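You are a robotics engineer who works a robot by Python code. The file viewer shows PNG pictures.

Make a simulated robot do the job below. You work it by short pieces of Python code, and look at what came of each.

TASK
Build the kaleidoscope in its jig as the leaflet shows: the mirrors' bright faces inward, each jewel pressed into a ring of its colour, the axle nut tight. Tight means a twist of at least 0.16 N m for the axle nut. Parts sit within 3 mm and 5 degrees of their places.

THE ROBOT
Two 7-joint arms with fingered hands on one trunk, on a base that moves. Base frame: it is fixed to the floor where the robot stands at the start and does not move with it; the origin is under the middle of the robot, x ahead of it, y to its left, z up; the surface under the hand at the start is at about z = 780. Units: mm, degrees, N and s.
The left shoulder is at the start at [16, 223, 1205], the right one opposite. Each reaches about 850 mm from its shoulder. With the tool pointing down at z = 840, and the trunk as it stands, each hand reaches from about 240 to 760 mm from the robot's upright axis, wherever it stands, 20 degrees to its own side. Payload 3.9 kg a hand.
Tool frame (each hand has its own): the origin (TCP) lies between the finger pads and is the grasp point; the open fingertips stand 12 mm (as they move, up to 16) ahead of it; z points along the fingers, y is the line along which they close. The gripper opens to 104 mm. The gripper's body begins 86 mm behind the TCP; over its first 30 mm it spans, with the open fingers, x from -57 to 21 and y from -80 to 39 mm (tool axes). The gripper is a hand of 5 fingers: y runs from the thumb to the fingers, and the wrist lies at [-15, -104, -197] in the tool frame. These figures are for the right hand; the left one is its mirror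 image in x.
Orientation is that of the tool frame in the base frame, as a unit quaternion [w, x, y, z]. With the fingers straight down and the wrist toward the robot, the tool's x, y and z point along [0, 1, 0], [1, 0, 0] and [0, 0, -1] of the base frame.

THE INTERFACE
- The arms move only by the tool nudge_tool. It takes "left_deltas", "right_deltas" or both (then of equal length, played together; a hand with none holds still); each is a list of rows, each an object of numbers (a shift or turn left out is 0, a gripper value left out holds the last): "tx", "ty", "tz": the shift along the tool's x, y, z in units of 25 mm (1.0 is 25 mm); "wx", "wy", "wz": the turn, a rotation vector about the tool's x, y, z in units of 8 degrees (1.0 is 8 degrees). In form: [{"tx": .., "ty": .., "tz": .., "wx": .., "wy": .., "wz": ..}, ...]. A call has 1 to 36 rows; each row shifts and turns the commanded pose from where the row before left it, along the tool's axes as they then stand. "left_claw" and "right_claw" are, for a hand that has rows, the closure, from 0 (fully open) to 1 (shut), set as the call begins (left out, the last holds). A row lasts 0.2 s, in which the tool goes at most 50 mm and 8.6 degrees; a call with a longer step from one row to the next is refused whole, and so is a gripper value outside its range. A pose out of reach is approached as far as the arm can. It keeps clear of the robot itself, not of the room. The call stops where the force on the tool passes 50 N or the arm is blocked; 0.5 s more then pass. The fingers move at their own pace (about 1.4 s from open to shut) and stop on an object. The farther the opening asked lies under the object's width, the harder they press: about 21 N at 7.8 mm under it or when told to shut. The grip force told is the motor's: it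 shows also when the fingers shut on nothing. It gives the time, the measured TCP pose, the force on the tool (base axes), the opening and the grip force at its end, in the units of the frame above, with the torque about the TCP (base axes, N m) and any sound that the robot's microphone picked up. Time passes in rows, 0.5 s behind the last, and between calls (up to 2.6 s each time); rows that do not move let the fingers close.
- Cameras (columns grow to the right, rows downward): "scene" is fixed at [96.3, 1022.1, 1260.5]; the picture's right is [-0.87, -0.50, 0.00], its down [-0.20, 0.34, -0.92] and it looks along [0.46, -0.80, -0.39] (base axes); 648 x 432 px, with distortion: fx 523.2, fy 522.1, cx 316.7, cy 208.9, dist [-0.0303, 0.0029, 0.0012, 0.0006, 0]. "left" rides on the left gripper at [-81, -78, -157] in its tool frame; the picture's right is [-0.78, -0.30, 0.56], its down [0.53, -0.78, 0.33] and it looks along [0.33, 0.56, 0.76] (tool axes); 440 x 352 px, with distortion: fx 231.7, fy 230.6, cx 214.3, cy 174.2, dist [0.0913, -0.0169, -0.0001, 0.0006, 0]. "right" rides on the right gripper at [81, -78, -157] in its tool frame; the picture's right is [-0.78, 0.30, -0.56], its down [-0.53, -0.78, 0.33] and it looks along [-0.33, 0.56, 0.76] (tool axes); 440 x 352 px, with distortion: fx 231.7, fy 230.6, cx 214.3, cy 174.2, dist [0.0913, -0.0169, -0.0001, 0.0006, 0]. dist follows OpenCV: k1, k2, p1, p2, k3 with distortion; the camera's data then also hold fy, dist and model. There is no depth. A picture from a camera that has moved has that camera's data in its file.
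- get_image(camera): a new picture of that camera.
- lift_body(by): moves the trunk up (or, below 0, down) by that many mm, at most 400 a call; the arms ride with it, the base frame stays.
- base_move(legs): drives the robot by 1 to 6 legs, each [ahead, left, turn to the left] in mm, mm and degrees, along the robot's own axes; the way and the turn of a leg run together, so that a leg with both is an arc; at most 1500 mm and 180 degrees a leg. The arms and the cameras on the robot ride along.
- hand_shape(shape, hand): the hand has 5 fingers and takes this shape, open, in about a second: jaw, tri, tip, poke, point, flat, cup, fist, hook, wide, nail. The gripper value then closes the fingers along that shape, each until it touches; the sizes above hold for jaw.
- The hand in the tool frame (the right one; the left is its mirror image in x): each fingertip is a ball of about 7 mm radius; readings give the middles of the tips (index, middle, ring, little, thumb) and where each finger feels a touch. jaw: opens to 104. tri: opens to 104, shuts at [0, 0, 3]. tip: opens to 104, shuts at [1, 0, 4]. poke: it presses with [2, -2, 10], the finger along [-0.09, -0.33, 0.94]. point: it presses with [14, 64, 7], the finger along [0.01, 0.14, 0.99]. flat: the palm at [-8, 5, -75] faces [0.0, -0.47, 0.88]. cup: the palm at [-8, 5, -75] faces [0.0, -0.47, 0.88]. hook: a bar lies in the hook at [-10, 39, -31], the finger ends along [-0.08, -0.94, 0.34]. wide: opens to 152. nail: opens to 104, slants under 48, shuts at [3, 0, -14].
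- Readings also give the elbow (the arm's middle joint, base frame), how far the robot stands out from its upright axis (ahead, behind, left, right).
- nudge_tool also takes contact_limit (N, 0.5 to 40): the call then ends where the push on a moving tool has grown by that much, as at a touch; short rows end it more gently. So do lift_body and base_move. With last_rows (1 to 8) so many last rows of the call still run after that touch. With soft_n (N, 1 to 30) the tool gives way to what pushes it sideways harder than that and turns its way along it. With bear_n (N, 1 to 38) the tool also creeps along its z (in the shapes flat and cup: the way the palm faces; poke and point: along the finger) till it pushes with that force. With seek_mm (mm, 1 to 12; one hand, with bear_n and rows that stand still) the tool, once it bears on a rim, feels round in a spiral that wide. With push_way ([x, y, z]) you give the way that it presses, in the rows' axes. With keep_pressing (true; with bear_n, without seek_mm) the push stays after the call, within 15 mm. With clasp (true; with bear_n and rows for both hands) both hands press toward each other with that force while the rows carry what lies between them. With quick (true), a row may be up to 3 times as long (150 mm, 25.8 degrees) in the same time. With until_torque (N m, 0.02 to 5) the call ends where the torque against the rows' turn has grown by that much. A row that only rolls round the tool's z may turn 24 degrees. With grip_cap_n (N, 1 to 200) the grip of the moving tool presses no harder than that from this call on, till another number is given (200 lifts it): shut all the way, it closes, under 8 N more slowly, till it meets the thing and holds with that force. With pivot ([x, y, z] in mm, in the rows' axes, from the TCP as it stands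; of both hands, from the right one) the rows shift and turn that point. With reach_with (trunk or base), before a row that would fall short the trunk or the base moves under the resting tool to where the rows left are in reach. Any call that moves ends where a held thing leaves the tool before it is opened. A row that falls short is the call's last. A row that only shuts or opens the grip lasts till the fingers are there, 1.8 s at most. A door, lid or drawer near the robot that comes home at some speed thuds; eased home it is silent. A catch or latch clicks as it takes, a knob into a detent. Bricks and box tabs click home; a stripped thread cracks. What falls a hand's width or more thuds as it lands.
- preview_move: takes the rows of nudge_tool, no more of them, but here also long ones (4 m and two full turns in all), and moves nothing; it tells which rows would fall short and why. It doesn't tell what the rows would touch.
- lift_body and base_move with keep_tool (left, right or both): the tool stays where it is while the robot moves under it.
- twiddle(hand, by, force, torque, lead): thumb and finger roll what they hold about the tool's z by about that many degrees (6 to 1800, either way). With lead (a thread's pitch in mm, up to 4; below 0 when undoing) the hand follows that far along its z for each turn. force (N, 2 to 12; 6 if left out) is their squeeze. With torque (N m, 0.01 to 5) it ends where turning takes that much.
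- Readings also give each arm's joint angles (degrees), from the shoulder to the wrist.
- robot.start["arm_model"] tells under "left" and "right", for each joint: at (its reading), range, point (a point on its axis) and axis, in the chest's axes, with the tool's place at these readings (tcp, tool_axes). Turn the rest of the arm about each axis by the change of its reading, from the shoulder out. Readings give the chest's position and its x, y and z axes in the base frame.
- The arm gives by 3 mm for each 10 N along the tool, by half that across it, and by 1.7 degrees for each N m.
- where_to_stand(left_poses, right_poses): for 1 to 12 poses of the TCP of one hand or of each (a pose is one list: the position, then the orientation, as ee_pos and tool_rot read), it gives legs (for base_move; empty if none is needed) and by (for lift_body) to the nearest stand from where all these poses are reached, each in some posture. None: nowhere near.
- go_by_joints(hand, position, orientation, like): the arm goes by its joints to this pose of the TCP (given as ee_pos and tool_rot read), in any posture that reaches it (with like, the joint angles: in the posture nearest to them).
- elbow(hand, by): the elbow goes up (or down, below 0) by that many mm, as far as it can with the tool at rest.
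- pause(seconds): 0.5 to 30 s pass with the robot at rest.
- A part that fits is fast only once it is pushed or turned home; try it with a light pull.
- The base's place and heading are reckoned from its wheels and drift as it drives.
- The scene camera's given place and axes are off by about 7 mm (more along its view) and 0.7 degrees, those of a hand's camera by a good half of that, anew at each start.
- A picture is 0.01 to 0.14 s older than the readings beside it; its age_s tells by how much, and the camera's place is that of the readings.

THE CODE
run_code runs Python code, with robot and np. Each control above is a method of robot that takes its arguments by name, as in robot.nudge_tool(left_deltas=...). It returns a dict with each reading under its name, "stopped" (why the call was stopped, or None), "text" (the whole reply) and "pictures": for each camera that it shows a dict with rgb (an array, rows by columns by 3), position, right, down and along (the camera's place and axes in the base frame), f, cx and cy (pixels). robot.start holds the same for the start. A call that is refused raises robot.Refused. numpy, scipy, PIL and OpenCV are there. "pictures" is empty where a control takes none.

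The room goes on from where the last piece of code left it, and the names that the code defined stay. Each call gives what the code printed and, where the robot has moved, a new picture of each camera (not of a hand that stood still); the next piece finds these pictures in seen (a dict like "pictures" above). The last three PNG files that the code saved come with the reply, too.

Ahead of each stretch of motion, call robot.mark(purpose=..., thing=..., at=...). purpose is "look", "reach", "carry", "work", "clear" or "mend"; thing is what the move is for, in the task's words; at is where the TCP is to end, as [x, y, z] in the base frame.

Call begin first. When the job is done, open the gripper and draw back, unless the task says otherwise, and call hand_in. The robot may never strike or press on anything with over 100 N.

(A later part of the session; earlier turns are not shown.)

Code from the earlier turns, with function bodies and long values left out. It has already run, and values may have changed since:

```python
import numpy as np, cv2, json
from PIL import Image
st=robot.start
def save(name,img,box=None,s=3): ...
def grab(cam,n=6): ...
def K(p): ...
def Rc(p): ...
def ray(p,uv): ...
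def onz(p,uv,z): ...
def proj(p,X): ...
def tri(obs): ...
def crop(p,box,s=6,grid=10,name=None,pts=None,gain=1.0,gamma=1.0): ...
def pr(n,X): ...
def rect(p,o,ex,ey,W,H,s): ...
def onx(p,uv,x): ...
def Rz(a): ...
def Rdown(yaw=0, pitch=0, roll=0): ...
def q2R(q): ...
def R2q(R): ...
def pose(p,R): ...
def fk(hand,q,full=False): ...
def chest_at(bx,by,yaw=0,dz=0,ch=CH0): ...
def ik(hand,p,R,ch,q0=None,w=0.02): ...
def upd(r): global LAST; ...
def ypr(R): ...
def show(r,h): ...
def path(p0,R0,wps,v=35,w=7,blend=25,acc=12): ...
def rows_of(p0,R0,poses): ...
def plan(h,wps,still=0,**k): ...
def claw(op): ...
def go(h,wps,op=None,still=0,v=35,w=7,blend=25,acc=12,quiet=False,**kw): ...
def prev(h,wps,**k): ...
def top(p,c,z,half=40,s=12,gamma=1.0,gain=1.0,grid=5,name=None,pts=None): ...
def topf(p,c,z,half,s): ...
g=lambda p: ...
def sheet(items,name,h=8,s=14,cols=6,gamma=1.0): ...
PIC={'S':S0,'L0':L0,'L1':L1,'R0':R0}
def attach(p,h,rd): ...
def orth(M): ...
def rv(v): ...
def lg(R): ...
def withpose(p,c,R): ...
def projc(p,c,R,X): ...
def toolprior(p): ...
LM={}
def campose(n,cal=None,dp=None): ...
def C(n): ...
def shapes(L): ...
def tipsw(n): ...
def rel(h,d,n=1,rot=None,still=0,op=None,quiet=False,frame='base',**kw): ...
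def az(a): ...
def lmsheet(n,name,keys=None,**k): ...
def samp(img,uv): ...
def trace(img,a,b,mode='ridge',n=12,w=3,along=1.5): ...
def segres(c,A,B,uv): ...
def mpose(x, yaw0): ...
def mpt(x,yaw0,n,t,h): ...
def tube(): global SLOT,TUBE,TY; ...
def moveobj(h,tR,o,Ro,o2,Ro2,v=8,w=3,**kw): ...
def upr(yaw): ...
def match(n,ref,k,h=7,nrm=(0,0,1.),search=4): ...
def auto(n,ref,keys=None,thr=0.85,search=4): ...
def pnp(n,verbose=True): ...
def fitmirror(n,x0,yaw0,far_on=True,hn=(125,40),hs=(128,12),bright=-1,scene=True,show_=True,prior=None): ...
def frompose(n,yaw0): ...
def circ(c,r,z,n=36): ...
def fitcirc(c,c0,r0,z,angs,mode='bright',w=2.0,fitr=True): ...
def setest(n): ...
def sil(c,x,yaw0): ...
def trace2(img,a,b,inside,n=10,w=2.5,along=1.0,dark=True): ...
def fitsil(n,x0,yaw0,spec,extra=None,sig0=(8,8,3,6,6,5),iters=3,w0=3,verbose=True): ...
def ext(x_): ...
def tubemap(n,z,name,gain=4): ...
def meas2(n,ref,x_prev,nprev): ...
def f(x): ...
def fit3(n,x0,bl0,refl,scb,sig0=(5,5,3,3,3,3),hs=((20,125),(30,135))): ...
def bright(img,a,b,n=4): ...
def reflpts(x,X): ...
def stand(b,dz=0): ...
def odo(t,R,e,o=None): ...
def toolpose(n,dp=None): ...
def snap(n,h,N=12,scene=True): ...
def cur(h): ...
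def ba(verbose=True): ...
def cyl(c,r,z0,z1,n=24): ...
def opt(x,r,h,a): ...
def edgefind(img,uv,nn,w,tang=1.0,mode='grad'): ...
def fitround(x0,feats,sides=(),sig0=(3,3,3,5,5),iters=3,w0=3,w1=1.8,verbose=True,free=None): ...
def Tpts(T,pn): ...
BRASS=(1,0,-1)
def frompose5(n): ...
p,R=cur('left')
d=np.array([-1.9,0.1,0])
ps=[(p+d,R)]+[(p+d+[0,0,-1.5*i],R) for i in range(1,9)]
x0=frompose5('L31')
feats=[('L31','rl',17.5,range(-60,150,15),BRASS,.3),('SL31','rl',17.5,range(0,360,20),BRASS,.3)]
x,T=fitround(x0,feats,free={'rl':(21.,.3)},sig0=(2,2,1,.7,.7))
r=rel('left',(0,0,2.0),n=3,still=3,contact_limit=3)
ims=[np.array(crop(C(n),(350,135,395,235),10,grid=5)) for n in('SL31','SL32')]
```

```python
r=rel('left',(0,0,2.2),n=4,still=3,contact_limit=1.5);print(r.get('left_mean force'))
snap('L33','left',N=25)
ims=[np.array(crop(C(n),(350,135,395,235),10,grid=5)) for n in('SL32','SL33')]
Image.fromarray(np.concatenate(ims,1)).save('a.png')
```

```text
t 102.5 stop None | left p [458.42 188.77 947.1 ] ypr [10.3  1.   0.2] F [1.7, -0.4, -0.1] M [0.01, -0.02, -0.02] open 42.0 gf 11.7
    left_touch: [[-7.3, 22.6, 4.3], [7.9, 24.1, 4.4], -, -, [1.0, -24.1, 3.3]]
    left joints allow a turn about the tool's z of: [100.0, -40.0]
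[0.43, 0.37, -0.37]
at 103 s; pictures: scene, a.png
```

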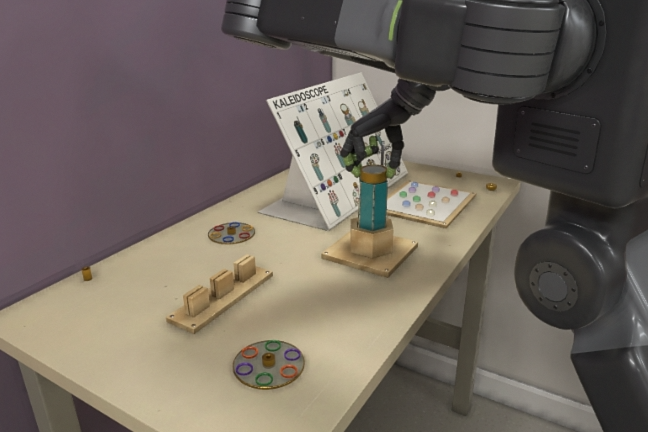

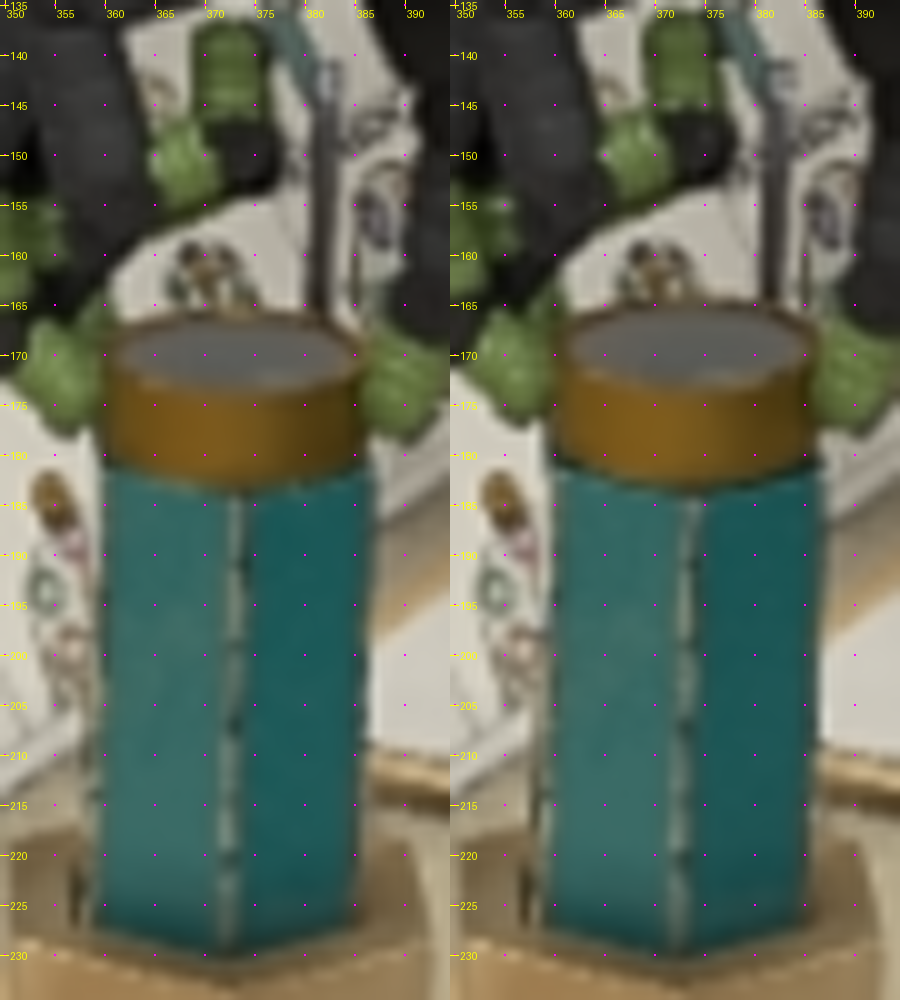

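```python
robot.mark(purpose='work',thing='lens cap',at=[459,190,944])
r=upd(robot.nudge_tool(left_deltas=[{}]*9,bear_n=20,grip_cap_n=21,left_claw=1.0));show(r,'left');print(r.get('left_mean force'))
snap('L34','left',N=25)
ims=[np.array(crop(C(n),(350,135,395,235),10,grid=5)) for n in('SL31','SL34')]
Image.fromarray(np.concatenate(ims,1)).save('a.png')
print(np.round(PIC['SL31']['f32'][163:187,373,0]),'\n',np.round(PIC['SL34']['f32'][163:187,373,0]))
```

```text
t 104.5 stop None | left p [457.83 187.46 942.7 ] ypr [10.3  0.4 -0. ] F [0.2, 1.0, 19.2] M [0.05, -0.05, 0.01] open 40.7 gf 20.9
    left_touch: [[-7.1, 22.8, 3.9], [8.5, 24.1, 3.2], -, -, [0.8, -24.8, 1.7]]
    left joints allow a turn about the tool's z of: [100.0, -40.0]
    heard: snap
[-0.04, 0.93, 16.02]
[104. 100.  99. 144. 101.  96.  95.  94.  92.  94. 100. 107. 110. 114. 115. 115. 115. 114. 108.  96.  80.  70.  85.  81.] 
 [104. 101. 103. 147. 101.  95.  95.  94.  93.  93.  99. 107. 111. 113. 115. 115. 115. 115. 108.  99.  86.  79.  89.  85.]
at 105 s; pictures: scene, left, a.png
```

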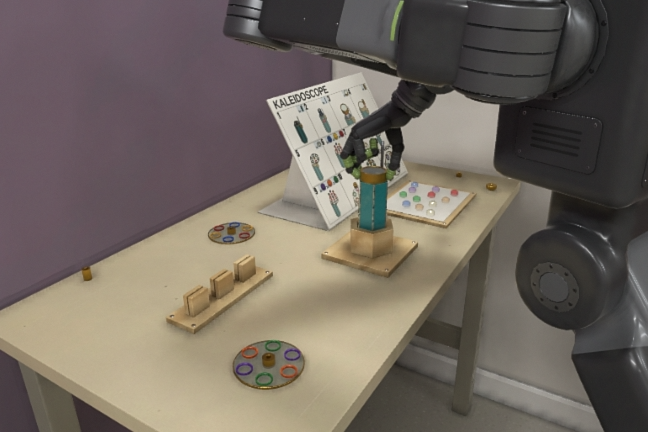

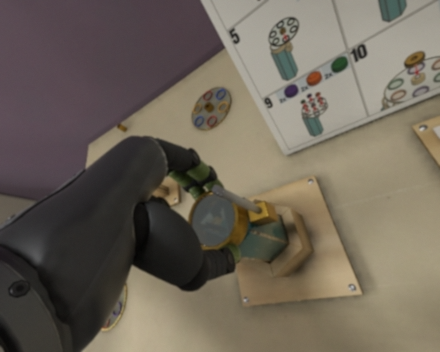

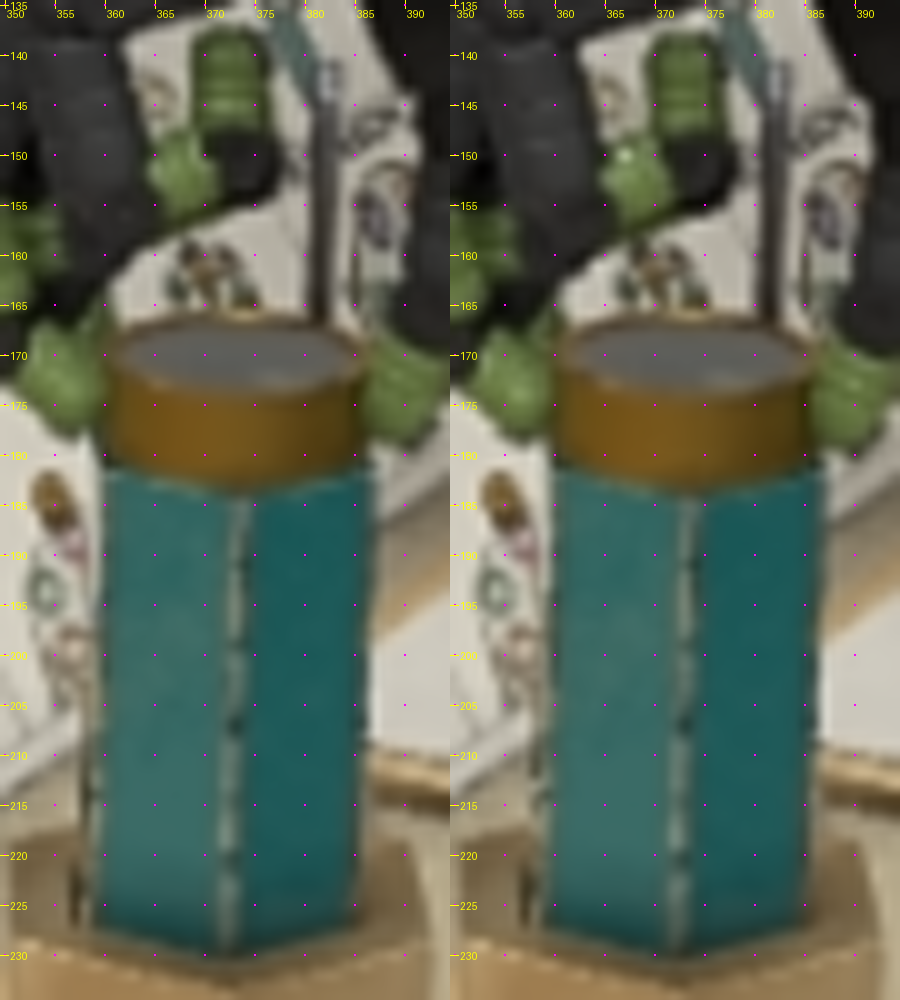

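```python
def vplane(c,uv):
    d=ray(c,uv);n=np.array([-d[1],d[0]]);n/=np.linalg.norm(n);return n,n@c['position'][:2]
im=st['pictures']['scene']['rgb'].astype(np.float32)
a=trace(im,(332,8),(332,70),'edge',n=5);print(a)
b=trace(PIC['R0']['f32'],(330,118),(430,62),'edge',n=5,w=8);c_=trace(PIC['R2']['f32'],(262,82),(350,8),'edge',n=5,w=8);print(b,c_)
rows=[vplane(C('S'),u) for u in a]+[vplane(C('R0'),u) for u in b]+[vplane(C('R2'),u) for u in c_]
A=np.array([r_[0] for r_ in rows]);bb=np.array([r_[1] for r_ in rows]);w=np.linalg.lstsq(A,bb,rcond=None)[0];print('room corner',w,A@w-bb)
for n,uvs in (('L26',[(215,183),(420,52)]),('L27',[(160,118),(310,12)])):
    print(n,onz(C(n),trace(PIC[n]['f32'],*uvs,'edge',n=3,w=6),780))
crop(C('L26'),(170,120,300,230),8,name='a.png',gamma=.7)
```

```text
[[329.1    8.  ]
 [333.48  23.5 ]
 [331.83  39.  ]
 [331.85  54.5 ]
 [331.7   70.  ]]
[[328.28 114.92]
 [353.29 100.94]
 [378.28  86.93]
 [403.27  72.92]
 [428.3   58.96]] [[262.53  82.63]
 [283.95  63.44]
 [305.35  44.22]
 [326.78  25.05]
 [348.12   5.77]]
room corner [ 888.15 -447.83] [-7.5   5.68  0.71  0.77  0.32 -0.38 -0.09  0.08  0.23  0.45 -0.54 -0.3  -0.07  0.29  0.38]
L26 [[898.28 483.77 780.  ]
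 [889.89 257.95 780.  ]
 [884.36 107.63 780.  ]]
L27 [[896.93 467.41 780.  ]
 [892.3  345.41 780.  ]
 [889.24 262.62 780.  ]]
at 105 s; pictures: a.png
```

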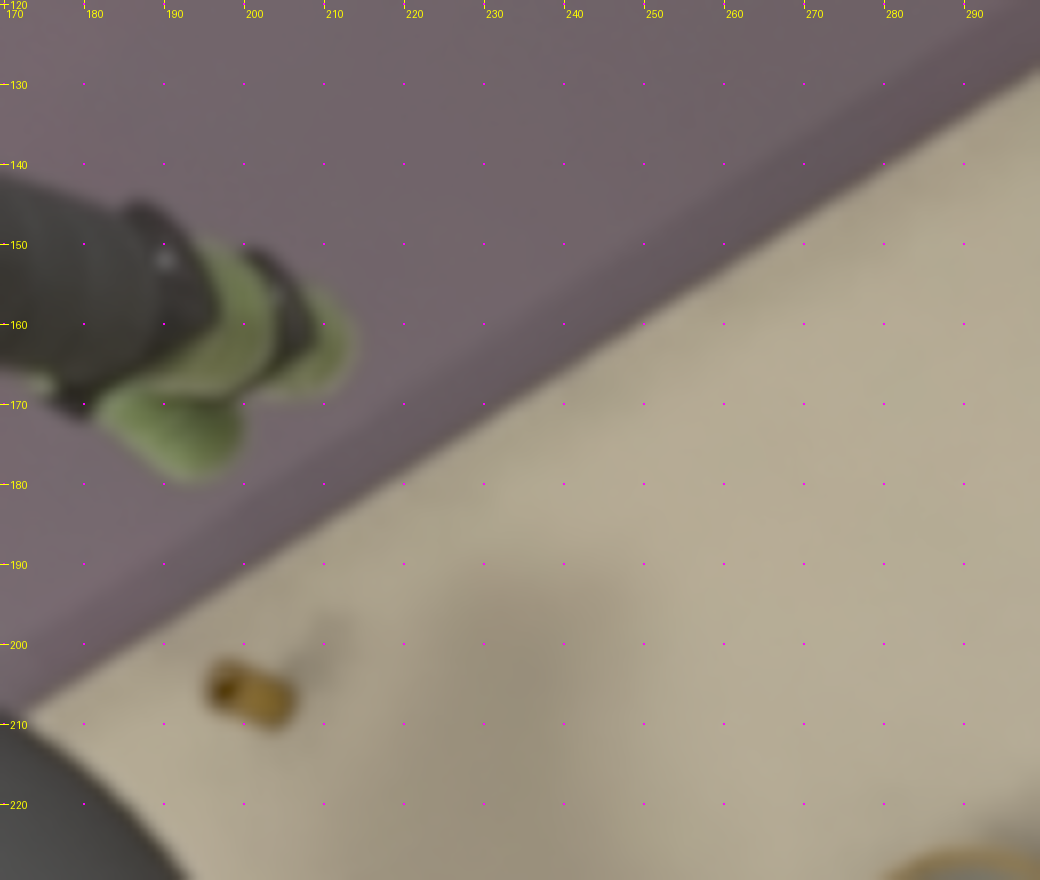

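```python
robot.mark(purpose='clear',thing='lens cap',at=[462,200,1010])
r=rel('left',(0,0,5),n=2,op=62)
SPL=np.array([LM['spL'][0],LM['spL'][1],780.]);Rs=Rdown(40,-3)
tp=SPL+[0,0,15.5]-Rs@np.array([0,0.6,3.6])
p,R=cur('left')
wps=[(p+[2,10,55],R),((640,360,960),Rdown(25,-3)),(tp+[-8,0,70],Rs),(tp+[0,0,22],Rs)]
prev('left',wps+[(tp,Rs)])
robot.mark(purpose='reach',thing='long spacer',at=tp.tolist())
r=go('left',wps[:1],v=25,quiet=True) if 0 else None
rows=plan('left',wps,still=1)
r=upd(robot.nudge_tool(left_deltas=rows[:3]));
r=upd(robot.nudge_tool(left_deltas=rows[3:],left_claw=claw(26)));show(r,'left');print(r['left_fingertips'],r['left_joint angles'])
snap('L35','left',N=20)
crop(C('L35'),(170,150,290,290),7,name='a.png',pts=proj(C('L35'),np.r_[cyl(SPL,7,780,801.5,12),tipsw('L35')]))
crop(C('SL35'),(40,190,140,300),9,name='b.png',pts=proj(C('SL35'),np.r_[cyl(SPL,7,780,801.5,12),tipsw('L35')]))
```

```text
t 105.6 stop None | left p [458.13 187.36 939.8 ] ypr [10.3  0.9  0.4] F [0.3, 0.8, 0.0] M [0.0, -0.02, 0.03] open 60.1 gf 0.0
    left joints allow a turn about the tool's z of: [100.0, -40.0]
every row is in reach
left fingertips at the last pose, as now bent (base frame): [[900.0, 536.0, 797.0], [888.0, 549.0, 797.0], [840.0, 531.0, 861.0], [831.0, 539.0, 867.0], [834.0, 493.0, 794.0]]
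t 111.6 stop None | left p [860.16 526.18 821.2 ] ypr [40.  -2.7 -0. ] F [0.6, 0.1, 0.2] M [0.0, -0.01, 0.0] open 23.9 gf 0.1
    left joints allow a turn about the tool's z of: [40.0, -30.0]
[[-7.9, 20.1, 3.6], [8.3, 19.9, 4.2], [24.7, -6.8, -54.8], [36.3, -8.8, -61.8], [0.8, -21.0, 3.4]] [82.2, 42.7, -117.9, 49.3, 61.0, -53.4, 94.4]
at 112 s; pictures: scene, left, a.png, b.png
```

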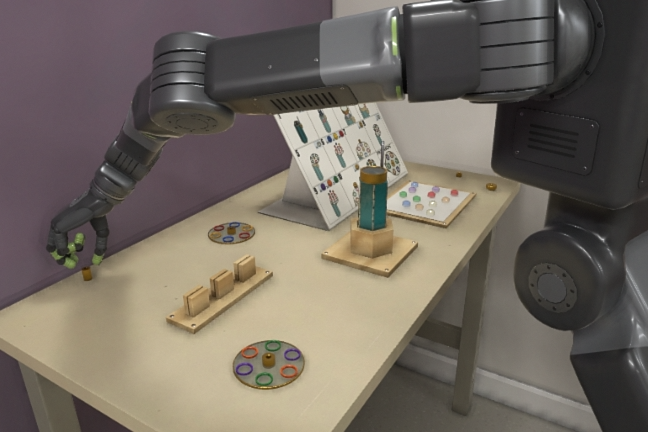

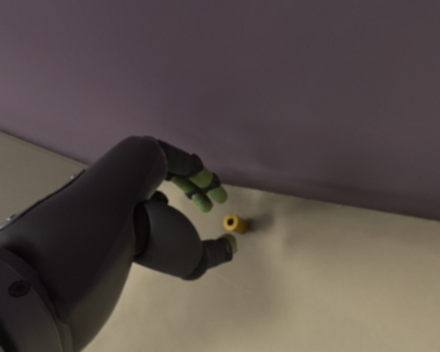

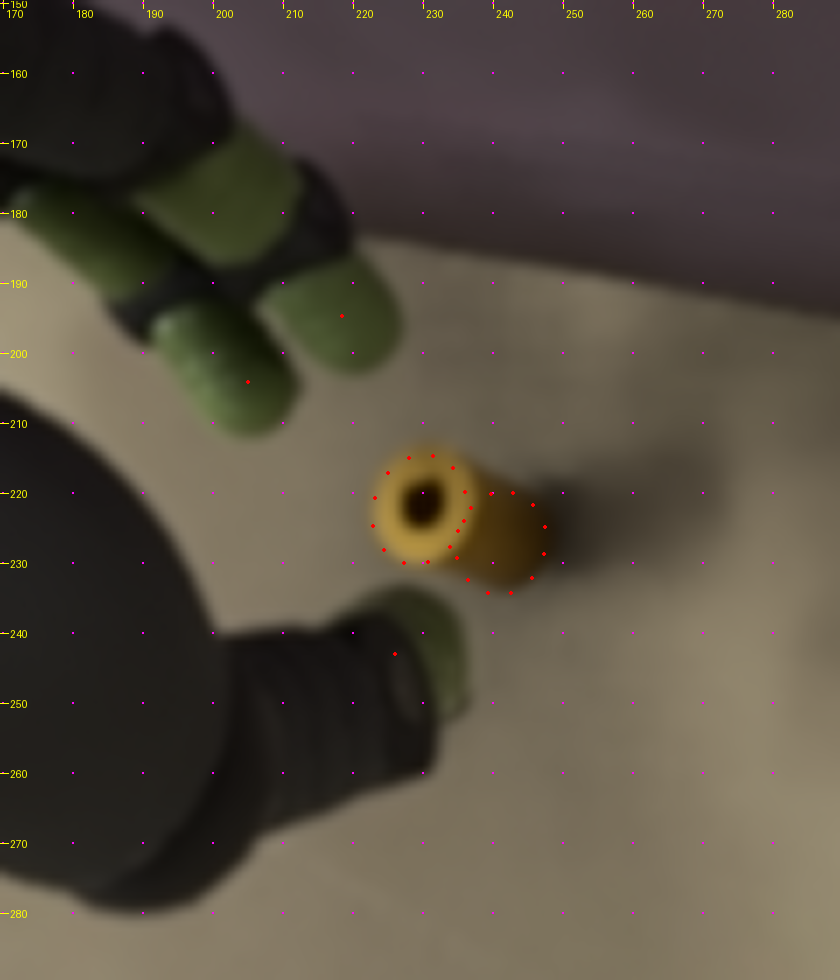

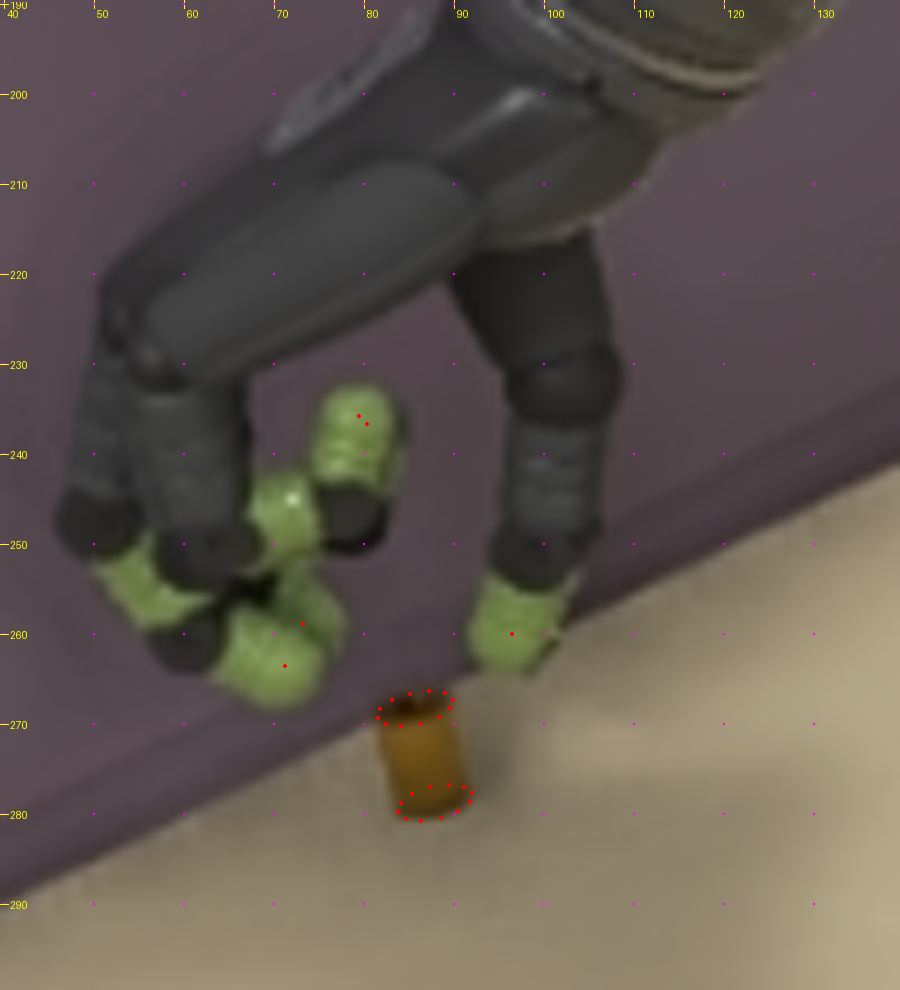

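```python
t,R=toolpose('L35');sp=onz(C('L35'),(230,221.3),801.8);print(sp,t)
tp=np.array([sp[0],sp[1],795.3])-R@np.array([0,0.6,3.6])
r=rel('left',tp-t,n=5,contact_limit=3)
r=rel('left',(0,0,0),n=1,op=0,grip_cap_n=10);print(r['left_fingertips'])
snap('L36','left',N=20)
crop(C('L36'),(185,185,255,255),12,name='a.png',grid=5)
crop(C('SL36'),(55,235,115,295),12,name='b.png',grid=5)
```

```text
[861.4  525.46 801.8 ] [859.51 526.4  821.41]
t 113.0 stop None | left p [862.37 525.5  800.2 ] ypr [40.  -2.7 -0. ] F [0.1, 0.6, -0.7] M [0.0, 0.01, 0.01] open 23.9 gf 0.0
    left joints allow a turn about the tool's z of: [40.0, -20.0]
t 114.6 stop None | left p [862.37 525.2  800.2 ] ypr [39.8 -2.9 -0. ] F [-0.4, 0.9, 0.3] M [0.02, 0.0, 0.02] open 5.2 gf 6.9
    left_touch: [[-5.6, 5.8, 4.1], [4.9, 6.7, 3.9], -, -, [0.5, -5.0, 2.8]]
    left joints allow a turn about the tool's z of: [40.0, -20.0]
[[-9.1, 7.3, 4.6], [9.1, 11.2, 4.1], [24.8, -7.0, -60.3], [35.5, -6.9, -66.6], [1.3, -11.4, 2.6]]
at 115 s; pictures: scene, left, a.png, b.png
```

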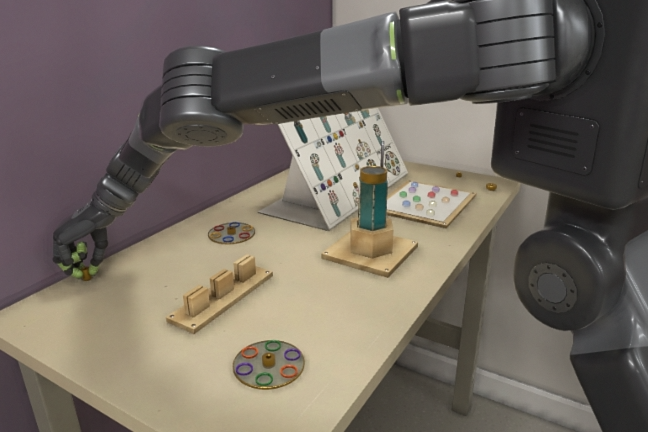

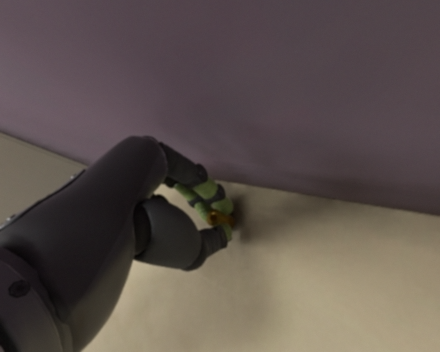

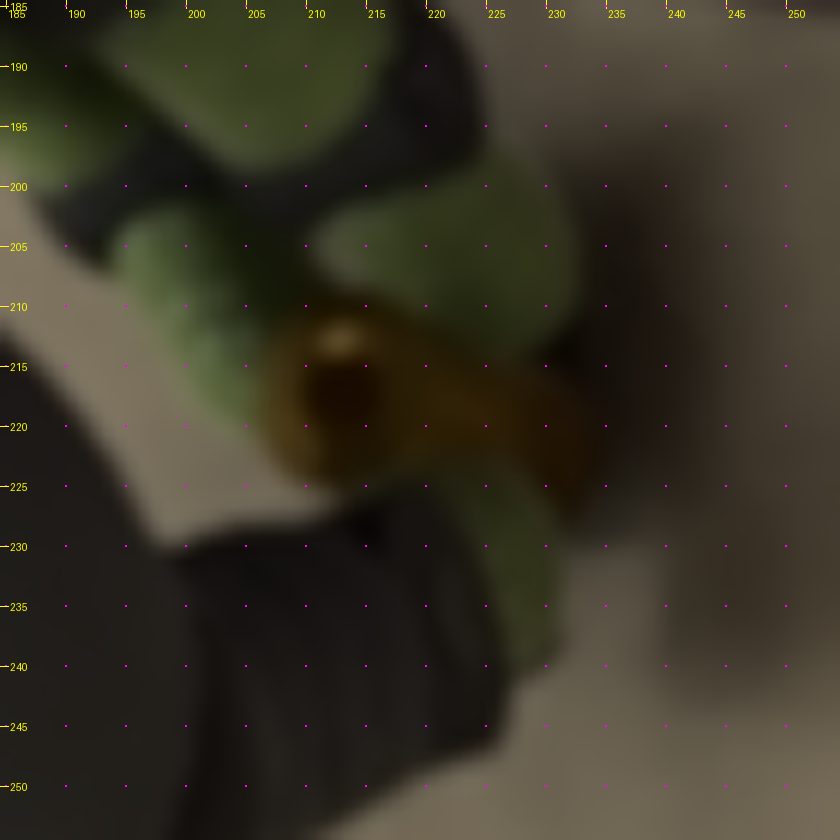

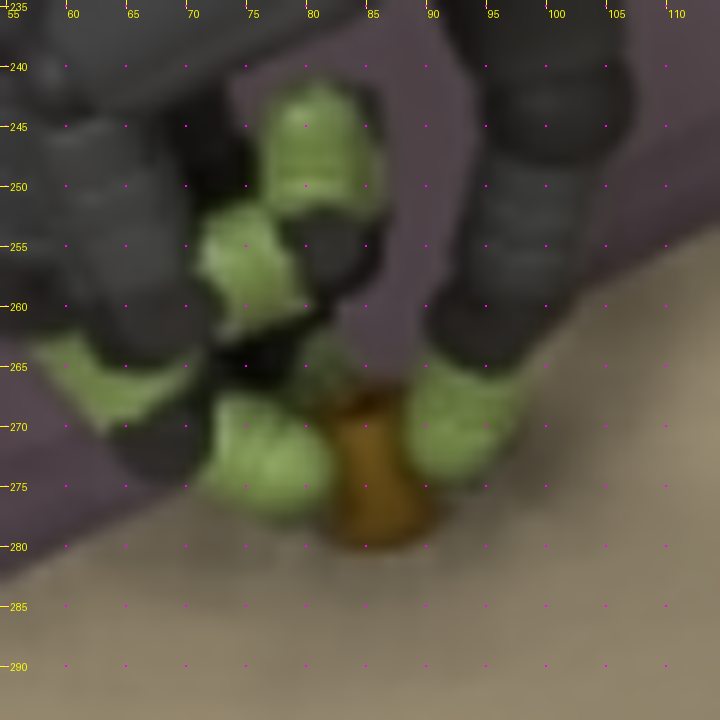

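```python
p,R=cur('left');AX=LM['axle'].copy()
Ra=Rdown(10,-3);Gb=R.T@(np.array([861.6,525.5,780])-np.array([861.7,525.4,799.5]))
tgt=np.array([AX[0],AX[1],1004])-Ra@Gb
robot.mark(purpose='carry',thing='long spacer',at=tgt.tolist())
r=go('left',[(p+[-8,0,70],R),((640,350,1000),Rdown(25,-3)),(tgt+[6,12,14],Ra),(tgt,Ra)],blend=30,still=1,acc=10)
print(r['left_fingertips'],r['left_joint angles'])
snap('L37','left',N=30)
auto('L37','L28',keys=['j2','j3','j4','hub1','BL'],thr=.8);auto('L37','L4',keys=['j1'],thr=.8);pnp('L37')
crop(C('L37'),(195,195,295,265),12,name='a.png',grid=5,gamma=.7,pts=proj(C('L37'),[AX,(457.25,155.7,931.5)]))
crop(C('SL37'),(360,110,410,185),14,name='b.png',grid=5,pts=proj(C('SL37'),[AX,(457.25,155.7,931.5)]))
```

```text
t 120.3 stop None | left p [ 456.92  153.25 1022.3 ] ypr [10.4 -3.3  0.2] F [-1.0, 0.5, -0.5] M [-0.01, -0.03, 0.01] open 4.6 gf 9.8
    left_touch: [[-6.1, 4.8, 3.2], [5.4, 7.2, 4.3], -, -, [-0.1, -5.4, 3.0]]
    left joints allow a turn about the tool's z of: [290.0, -70.0]
[[-9.3, 8.3, 5.1], [8.9, 9.5, 3.2], [25.0, -4.9, -64.2], [36.5, -4.9, -71.0], [-0.4, -10.8, 3.1]] [113.8, 8.7, -108.4, 118.3, 78.0, -98.3, 141.0]
L37 {'j2': 0.97, 'j3': 0.93, 'j4': 0.9, 'hub1': 0.98, 'BL': 0.97}
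L37 {'j1': 0.15}
L37 dp [ 1.02  1.39  0.09  0.09 -0.04 -0.04] rms 0.16 {}
at 120 s; pictures: scene, left, a.png, b.png
```

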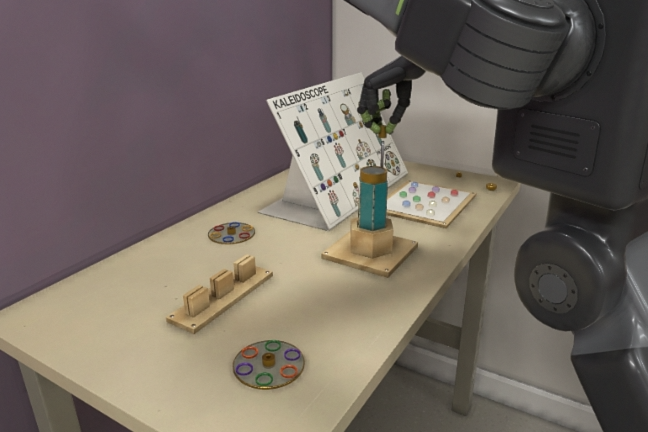

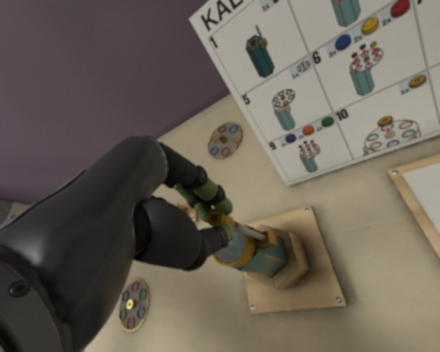

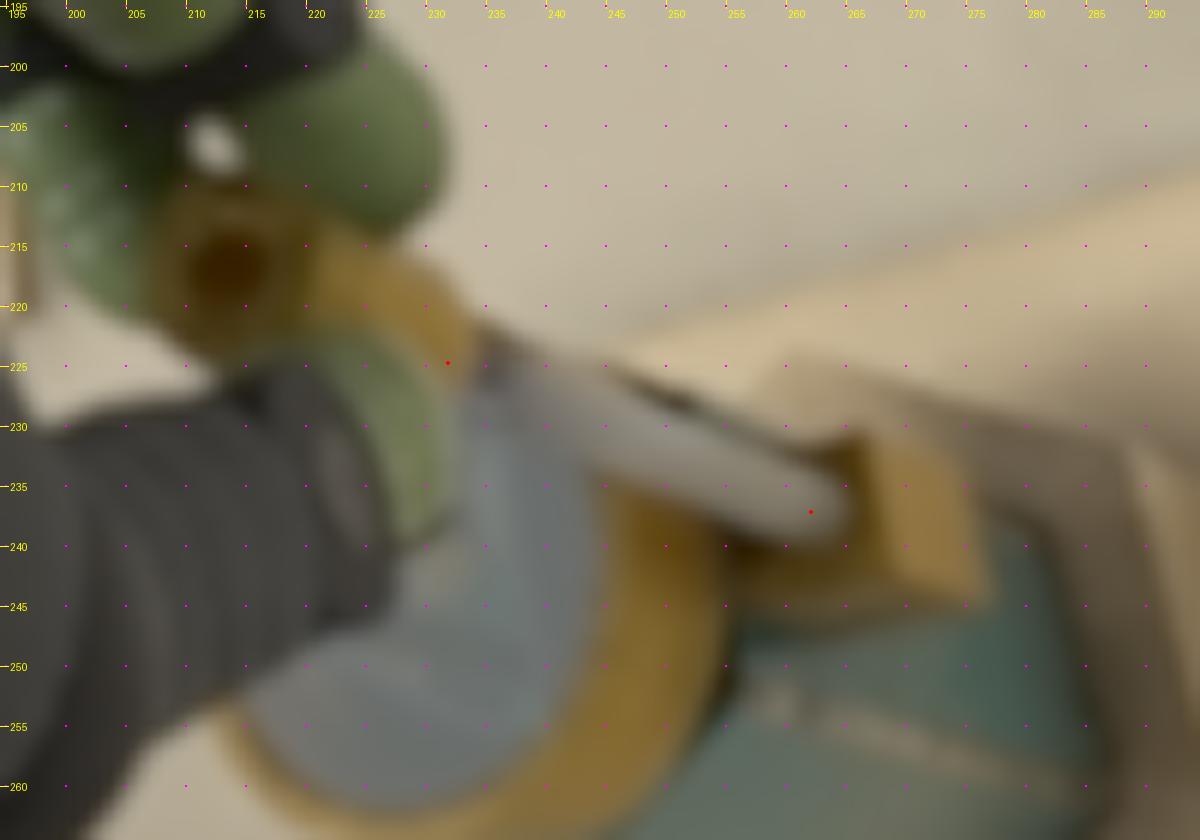

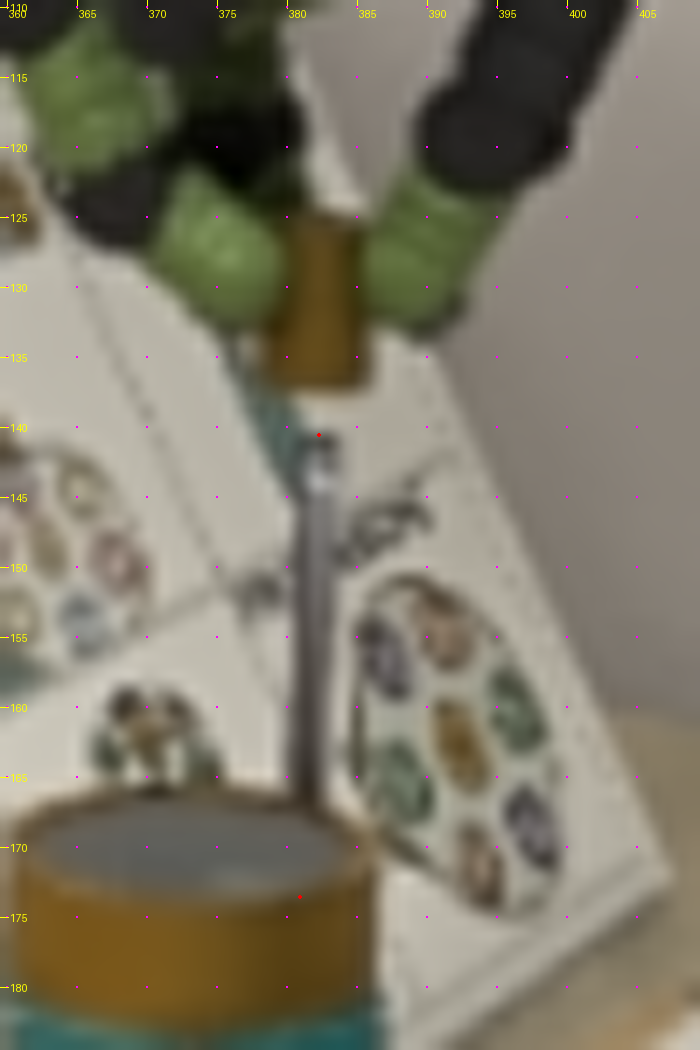

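```python
def fitaxle(n,hl=(15,38),hs=(25,52),x0=None,lower=True):
    """axle as a round rod; x = foot, tilt"""
    sides=[('S'+n,'r',hs[0],hs[1],1,'up',.2),('S'+n,'r',hs[0],hs[1],-1,'up',.2),(n,'r',hl[0],hl[1],1,'grad',.3),(n,'r',hl[0],hl[1],-1,'grad',.3)]
    return fitround([457.25,155.65,931.5,0,0] if x0 is None else x0,[],sides,sig0=(1.5,1.5,.05,.15,.15),free={'r':(3,.3)},w0=2,w1=1.5)
xa,Ta=fitaxle('L37')
feats=[('L37',3.5,21.5,range(0,360,30),'up',.3),('L37',7,0,range(-100,-20,15),'grad',.25),('L37',7,21.5,range(125,185,15),'grad',.4),('SL37',7,0,range(80,160,20),'up',.25)]
sides=[('SL37',7,1.5,5,1,'up',.2),('SL37',7,1.5,5,-1,'up',.3)]
x,T=fitround([457.8,156,1003,0,0],feats,sides,sig0=(3,3,2,3,3),w0=2.2,w1=1.5)
crop(C('L37'),(200,203,270,248),16,name='a.png',grid=5,gamma=.7,pts=np.r_[Tpts(T,'L37'),Tpts(Ta,'L37')])
crop(C('SL37'),(370,120,395,170),20,name='b.png',grid=5,pts=np.r_[Tpts(T,'SL37'),Tpts(Ta,'SL37')])
print(toolpose('L37')[0],tgt)
```

```text
fit [457.57 154.08 931.5    0.     0.01] {'r': 3.66} sd [0.36 0.57 0.05 0.15 0.15 0.26]
  res px ['0.60±0.17', '0.45±0.13', '-0.58±0.10', '-0.52±0.07']
fit [ 457.39  156.17 1003.21    0.64   -1.27] {} sd [0.2  0.24 0.22 0.77 0.78]
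  res px ['-0.03±0.61', '-0.34±0.74', '0.29±0.87', '0.07±0.02', '-0.03±0.06', '-0.32±0.05']
[ 456.81  154.69 1022.16] [ 457.27  155.43 1023.5 ]
at 120 s; pictures: a.png, b.png
```

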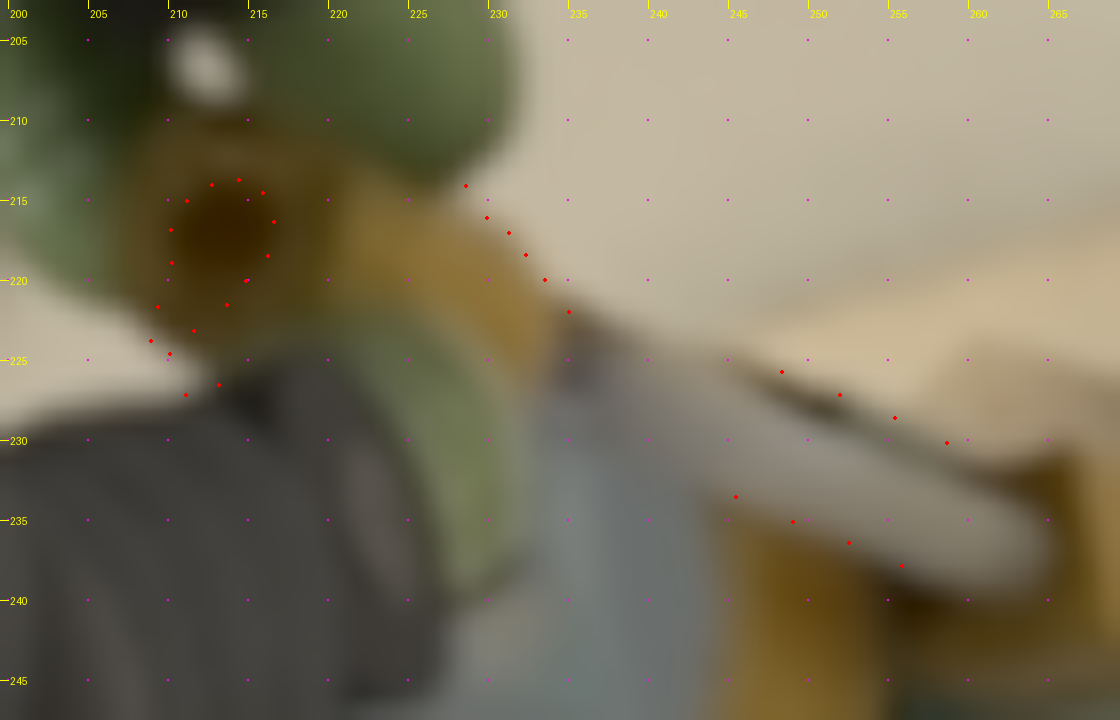

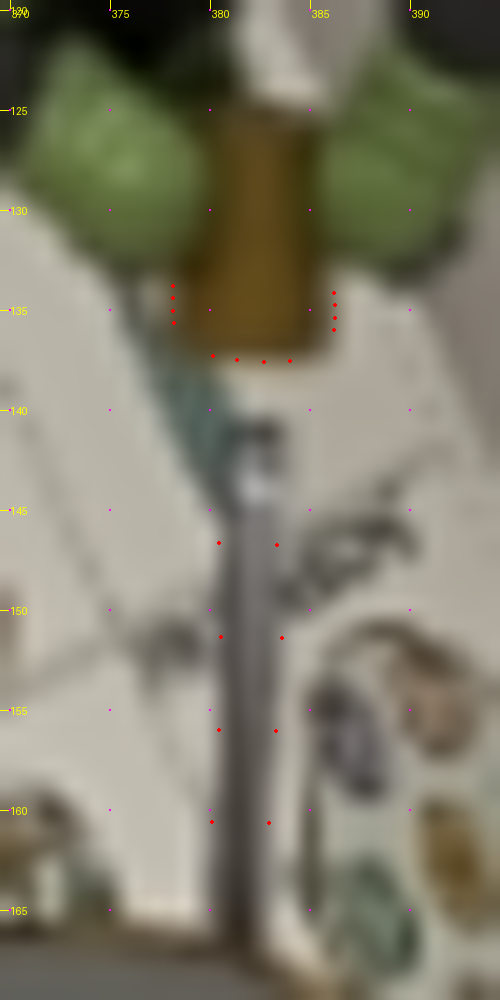

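```python
robot.mark(purpose='carry',thing='long spacer',at=[457,155,958])
p,R=cur('left');d=np.array([-0.4,-0.6,0])
ps=[(p+d+[0,0,-2],R)]+[(p+d+[0,0,-2-2*i],R) for i in range(1,10)]
r=upd(robot.nudge_tool(left_deltas=rows_of(p,R,ps),contact_limit=2));show(r,'left')
snap('L38','left',N=20)
crop(C('L38'),(195,195,275,255),10,name='a.png',grid=5,gamma=.7)
crop(C('SL38'),(360,115,410,185),12,name='b.png',grid=5)
```

```text
t 122.6 stop None | left p [ 457.52  152.36 1001.2 ] ypr [10.4 -3.2  0.3] F [-0.5, -0.1, -0.3] M [0.02, -0.01, 0.01] open 4.2 gf 10.0
    left_touch: [[-6.5, 3.7, 3.5], [5.1, 5.9, 3.1], -, -, [-0.1, -6.1, 3.5]]
    left joints allow a turn about the tool's z of: [100.0, -40.0]
at 123 s; pictures: scene, left, a.png, b.png
```

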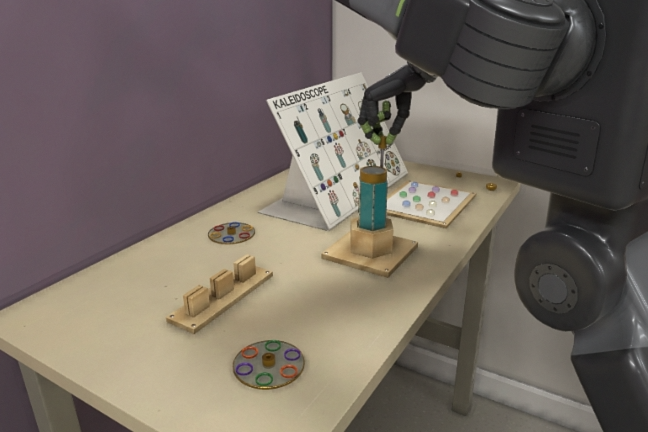

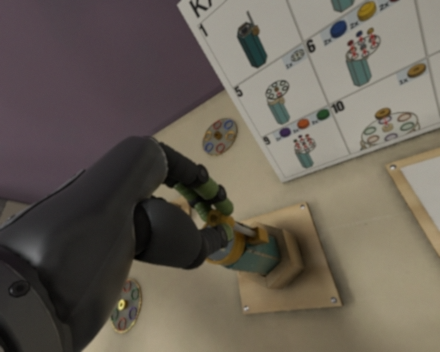

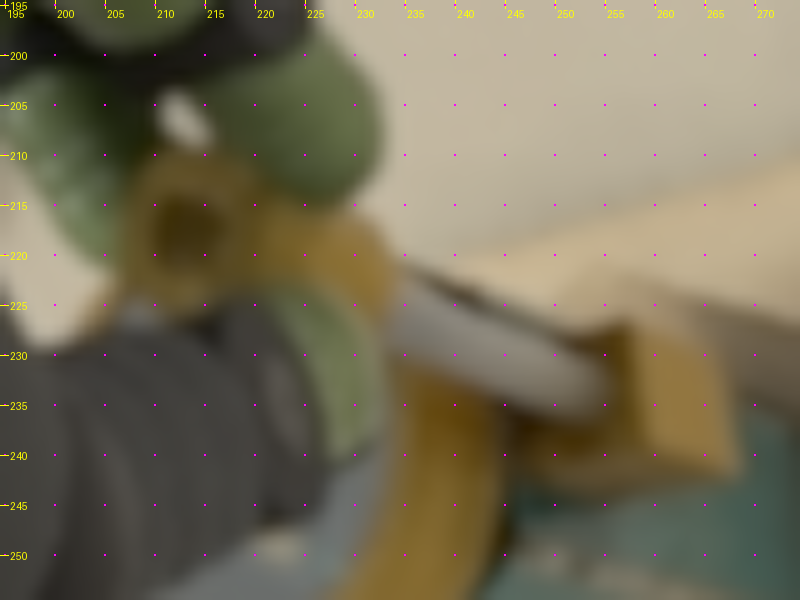

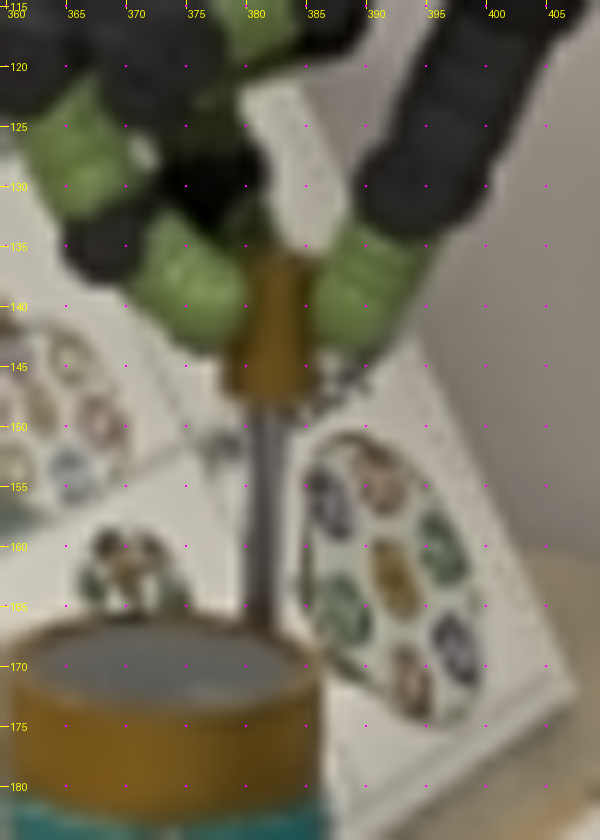

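```python
r=rel('left',(0,0,-52),n=13,contact_limit=2.5)
snap('L39','left',N=20)
crop(C('L39'),(175,175,265,255),9,name='a.png',grid=5,gamma=.7)
crop(C('SL39'),(350,125,410,195),12,name='b.png',grid=5)
```

```text
t 125.5 stop stopped in row 12 (left hand): the force on the tool changed by as much as was asked; the commanded pose now lies on the row's line, as far along as the tool got | left p [456.01 153.55 961.5 ] ypr [10.4 -3.4  0.3] F [-0.5, -0.1, 1.0] M [0.0, -0.03, 0.01] open 5.3 gf 10.3
    left_touch: [[-6.3, 4.2, 4.4], [6.5, 5.5, 6.4], -, -, [-1.3, -6.5, 3.0]]
    left joints allow a turn about the tool's z of: [100.0, -40.0]
    stopped in row 12 (left hand): the force on the tool changed by as much as was asked; the commanded pose now lies on the row's line, as far along as the tool got
at 126 s; pictures: scene, left, a.png, b.png
```

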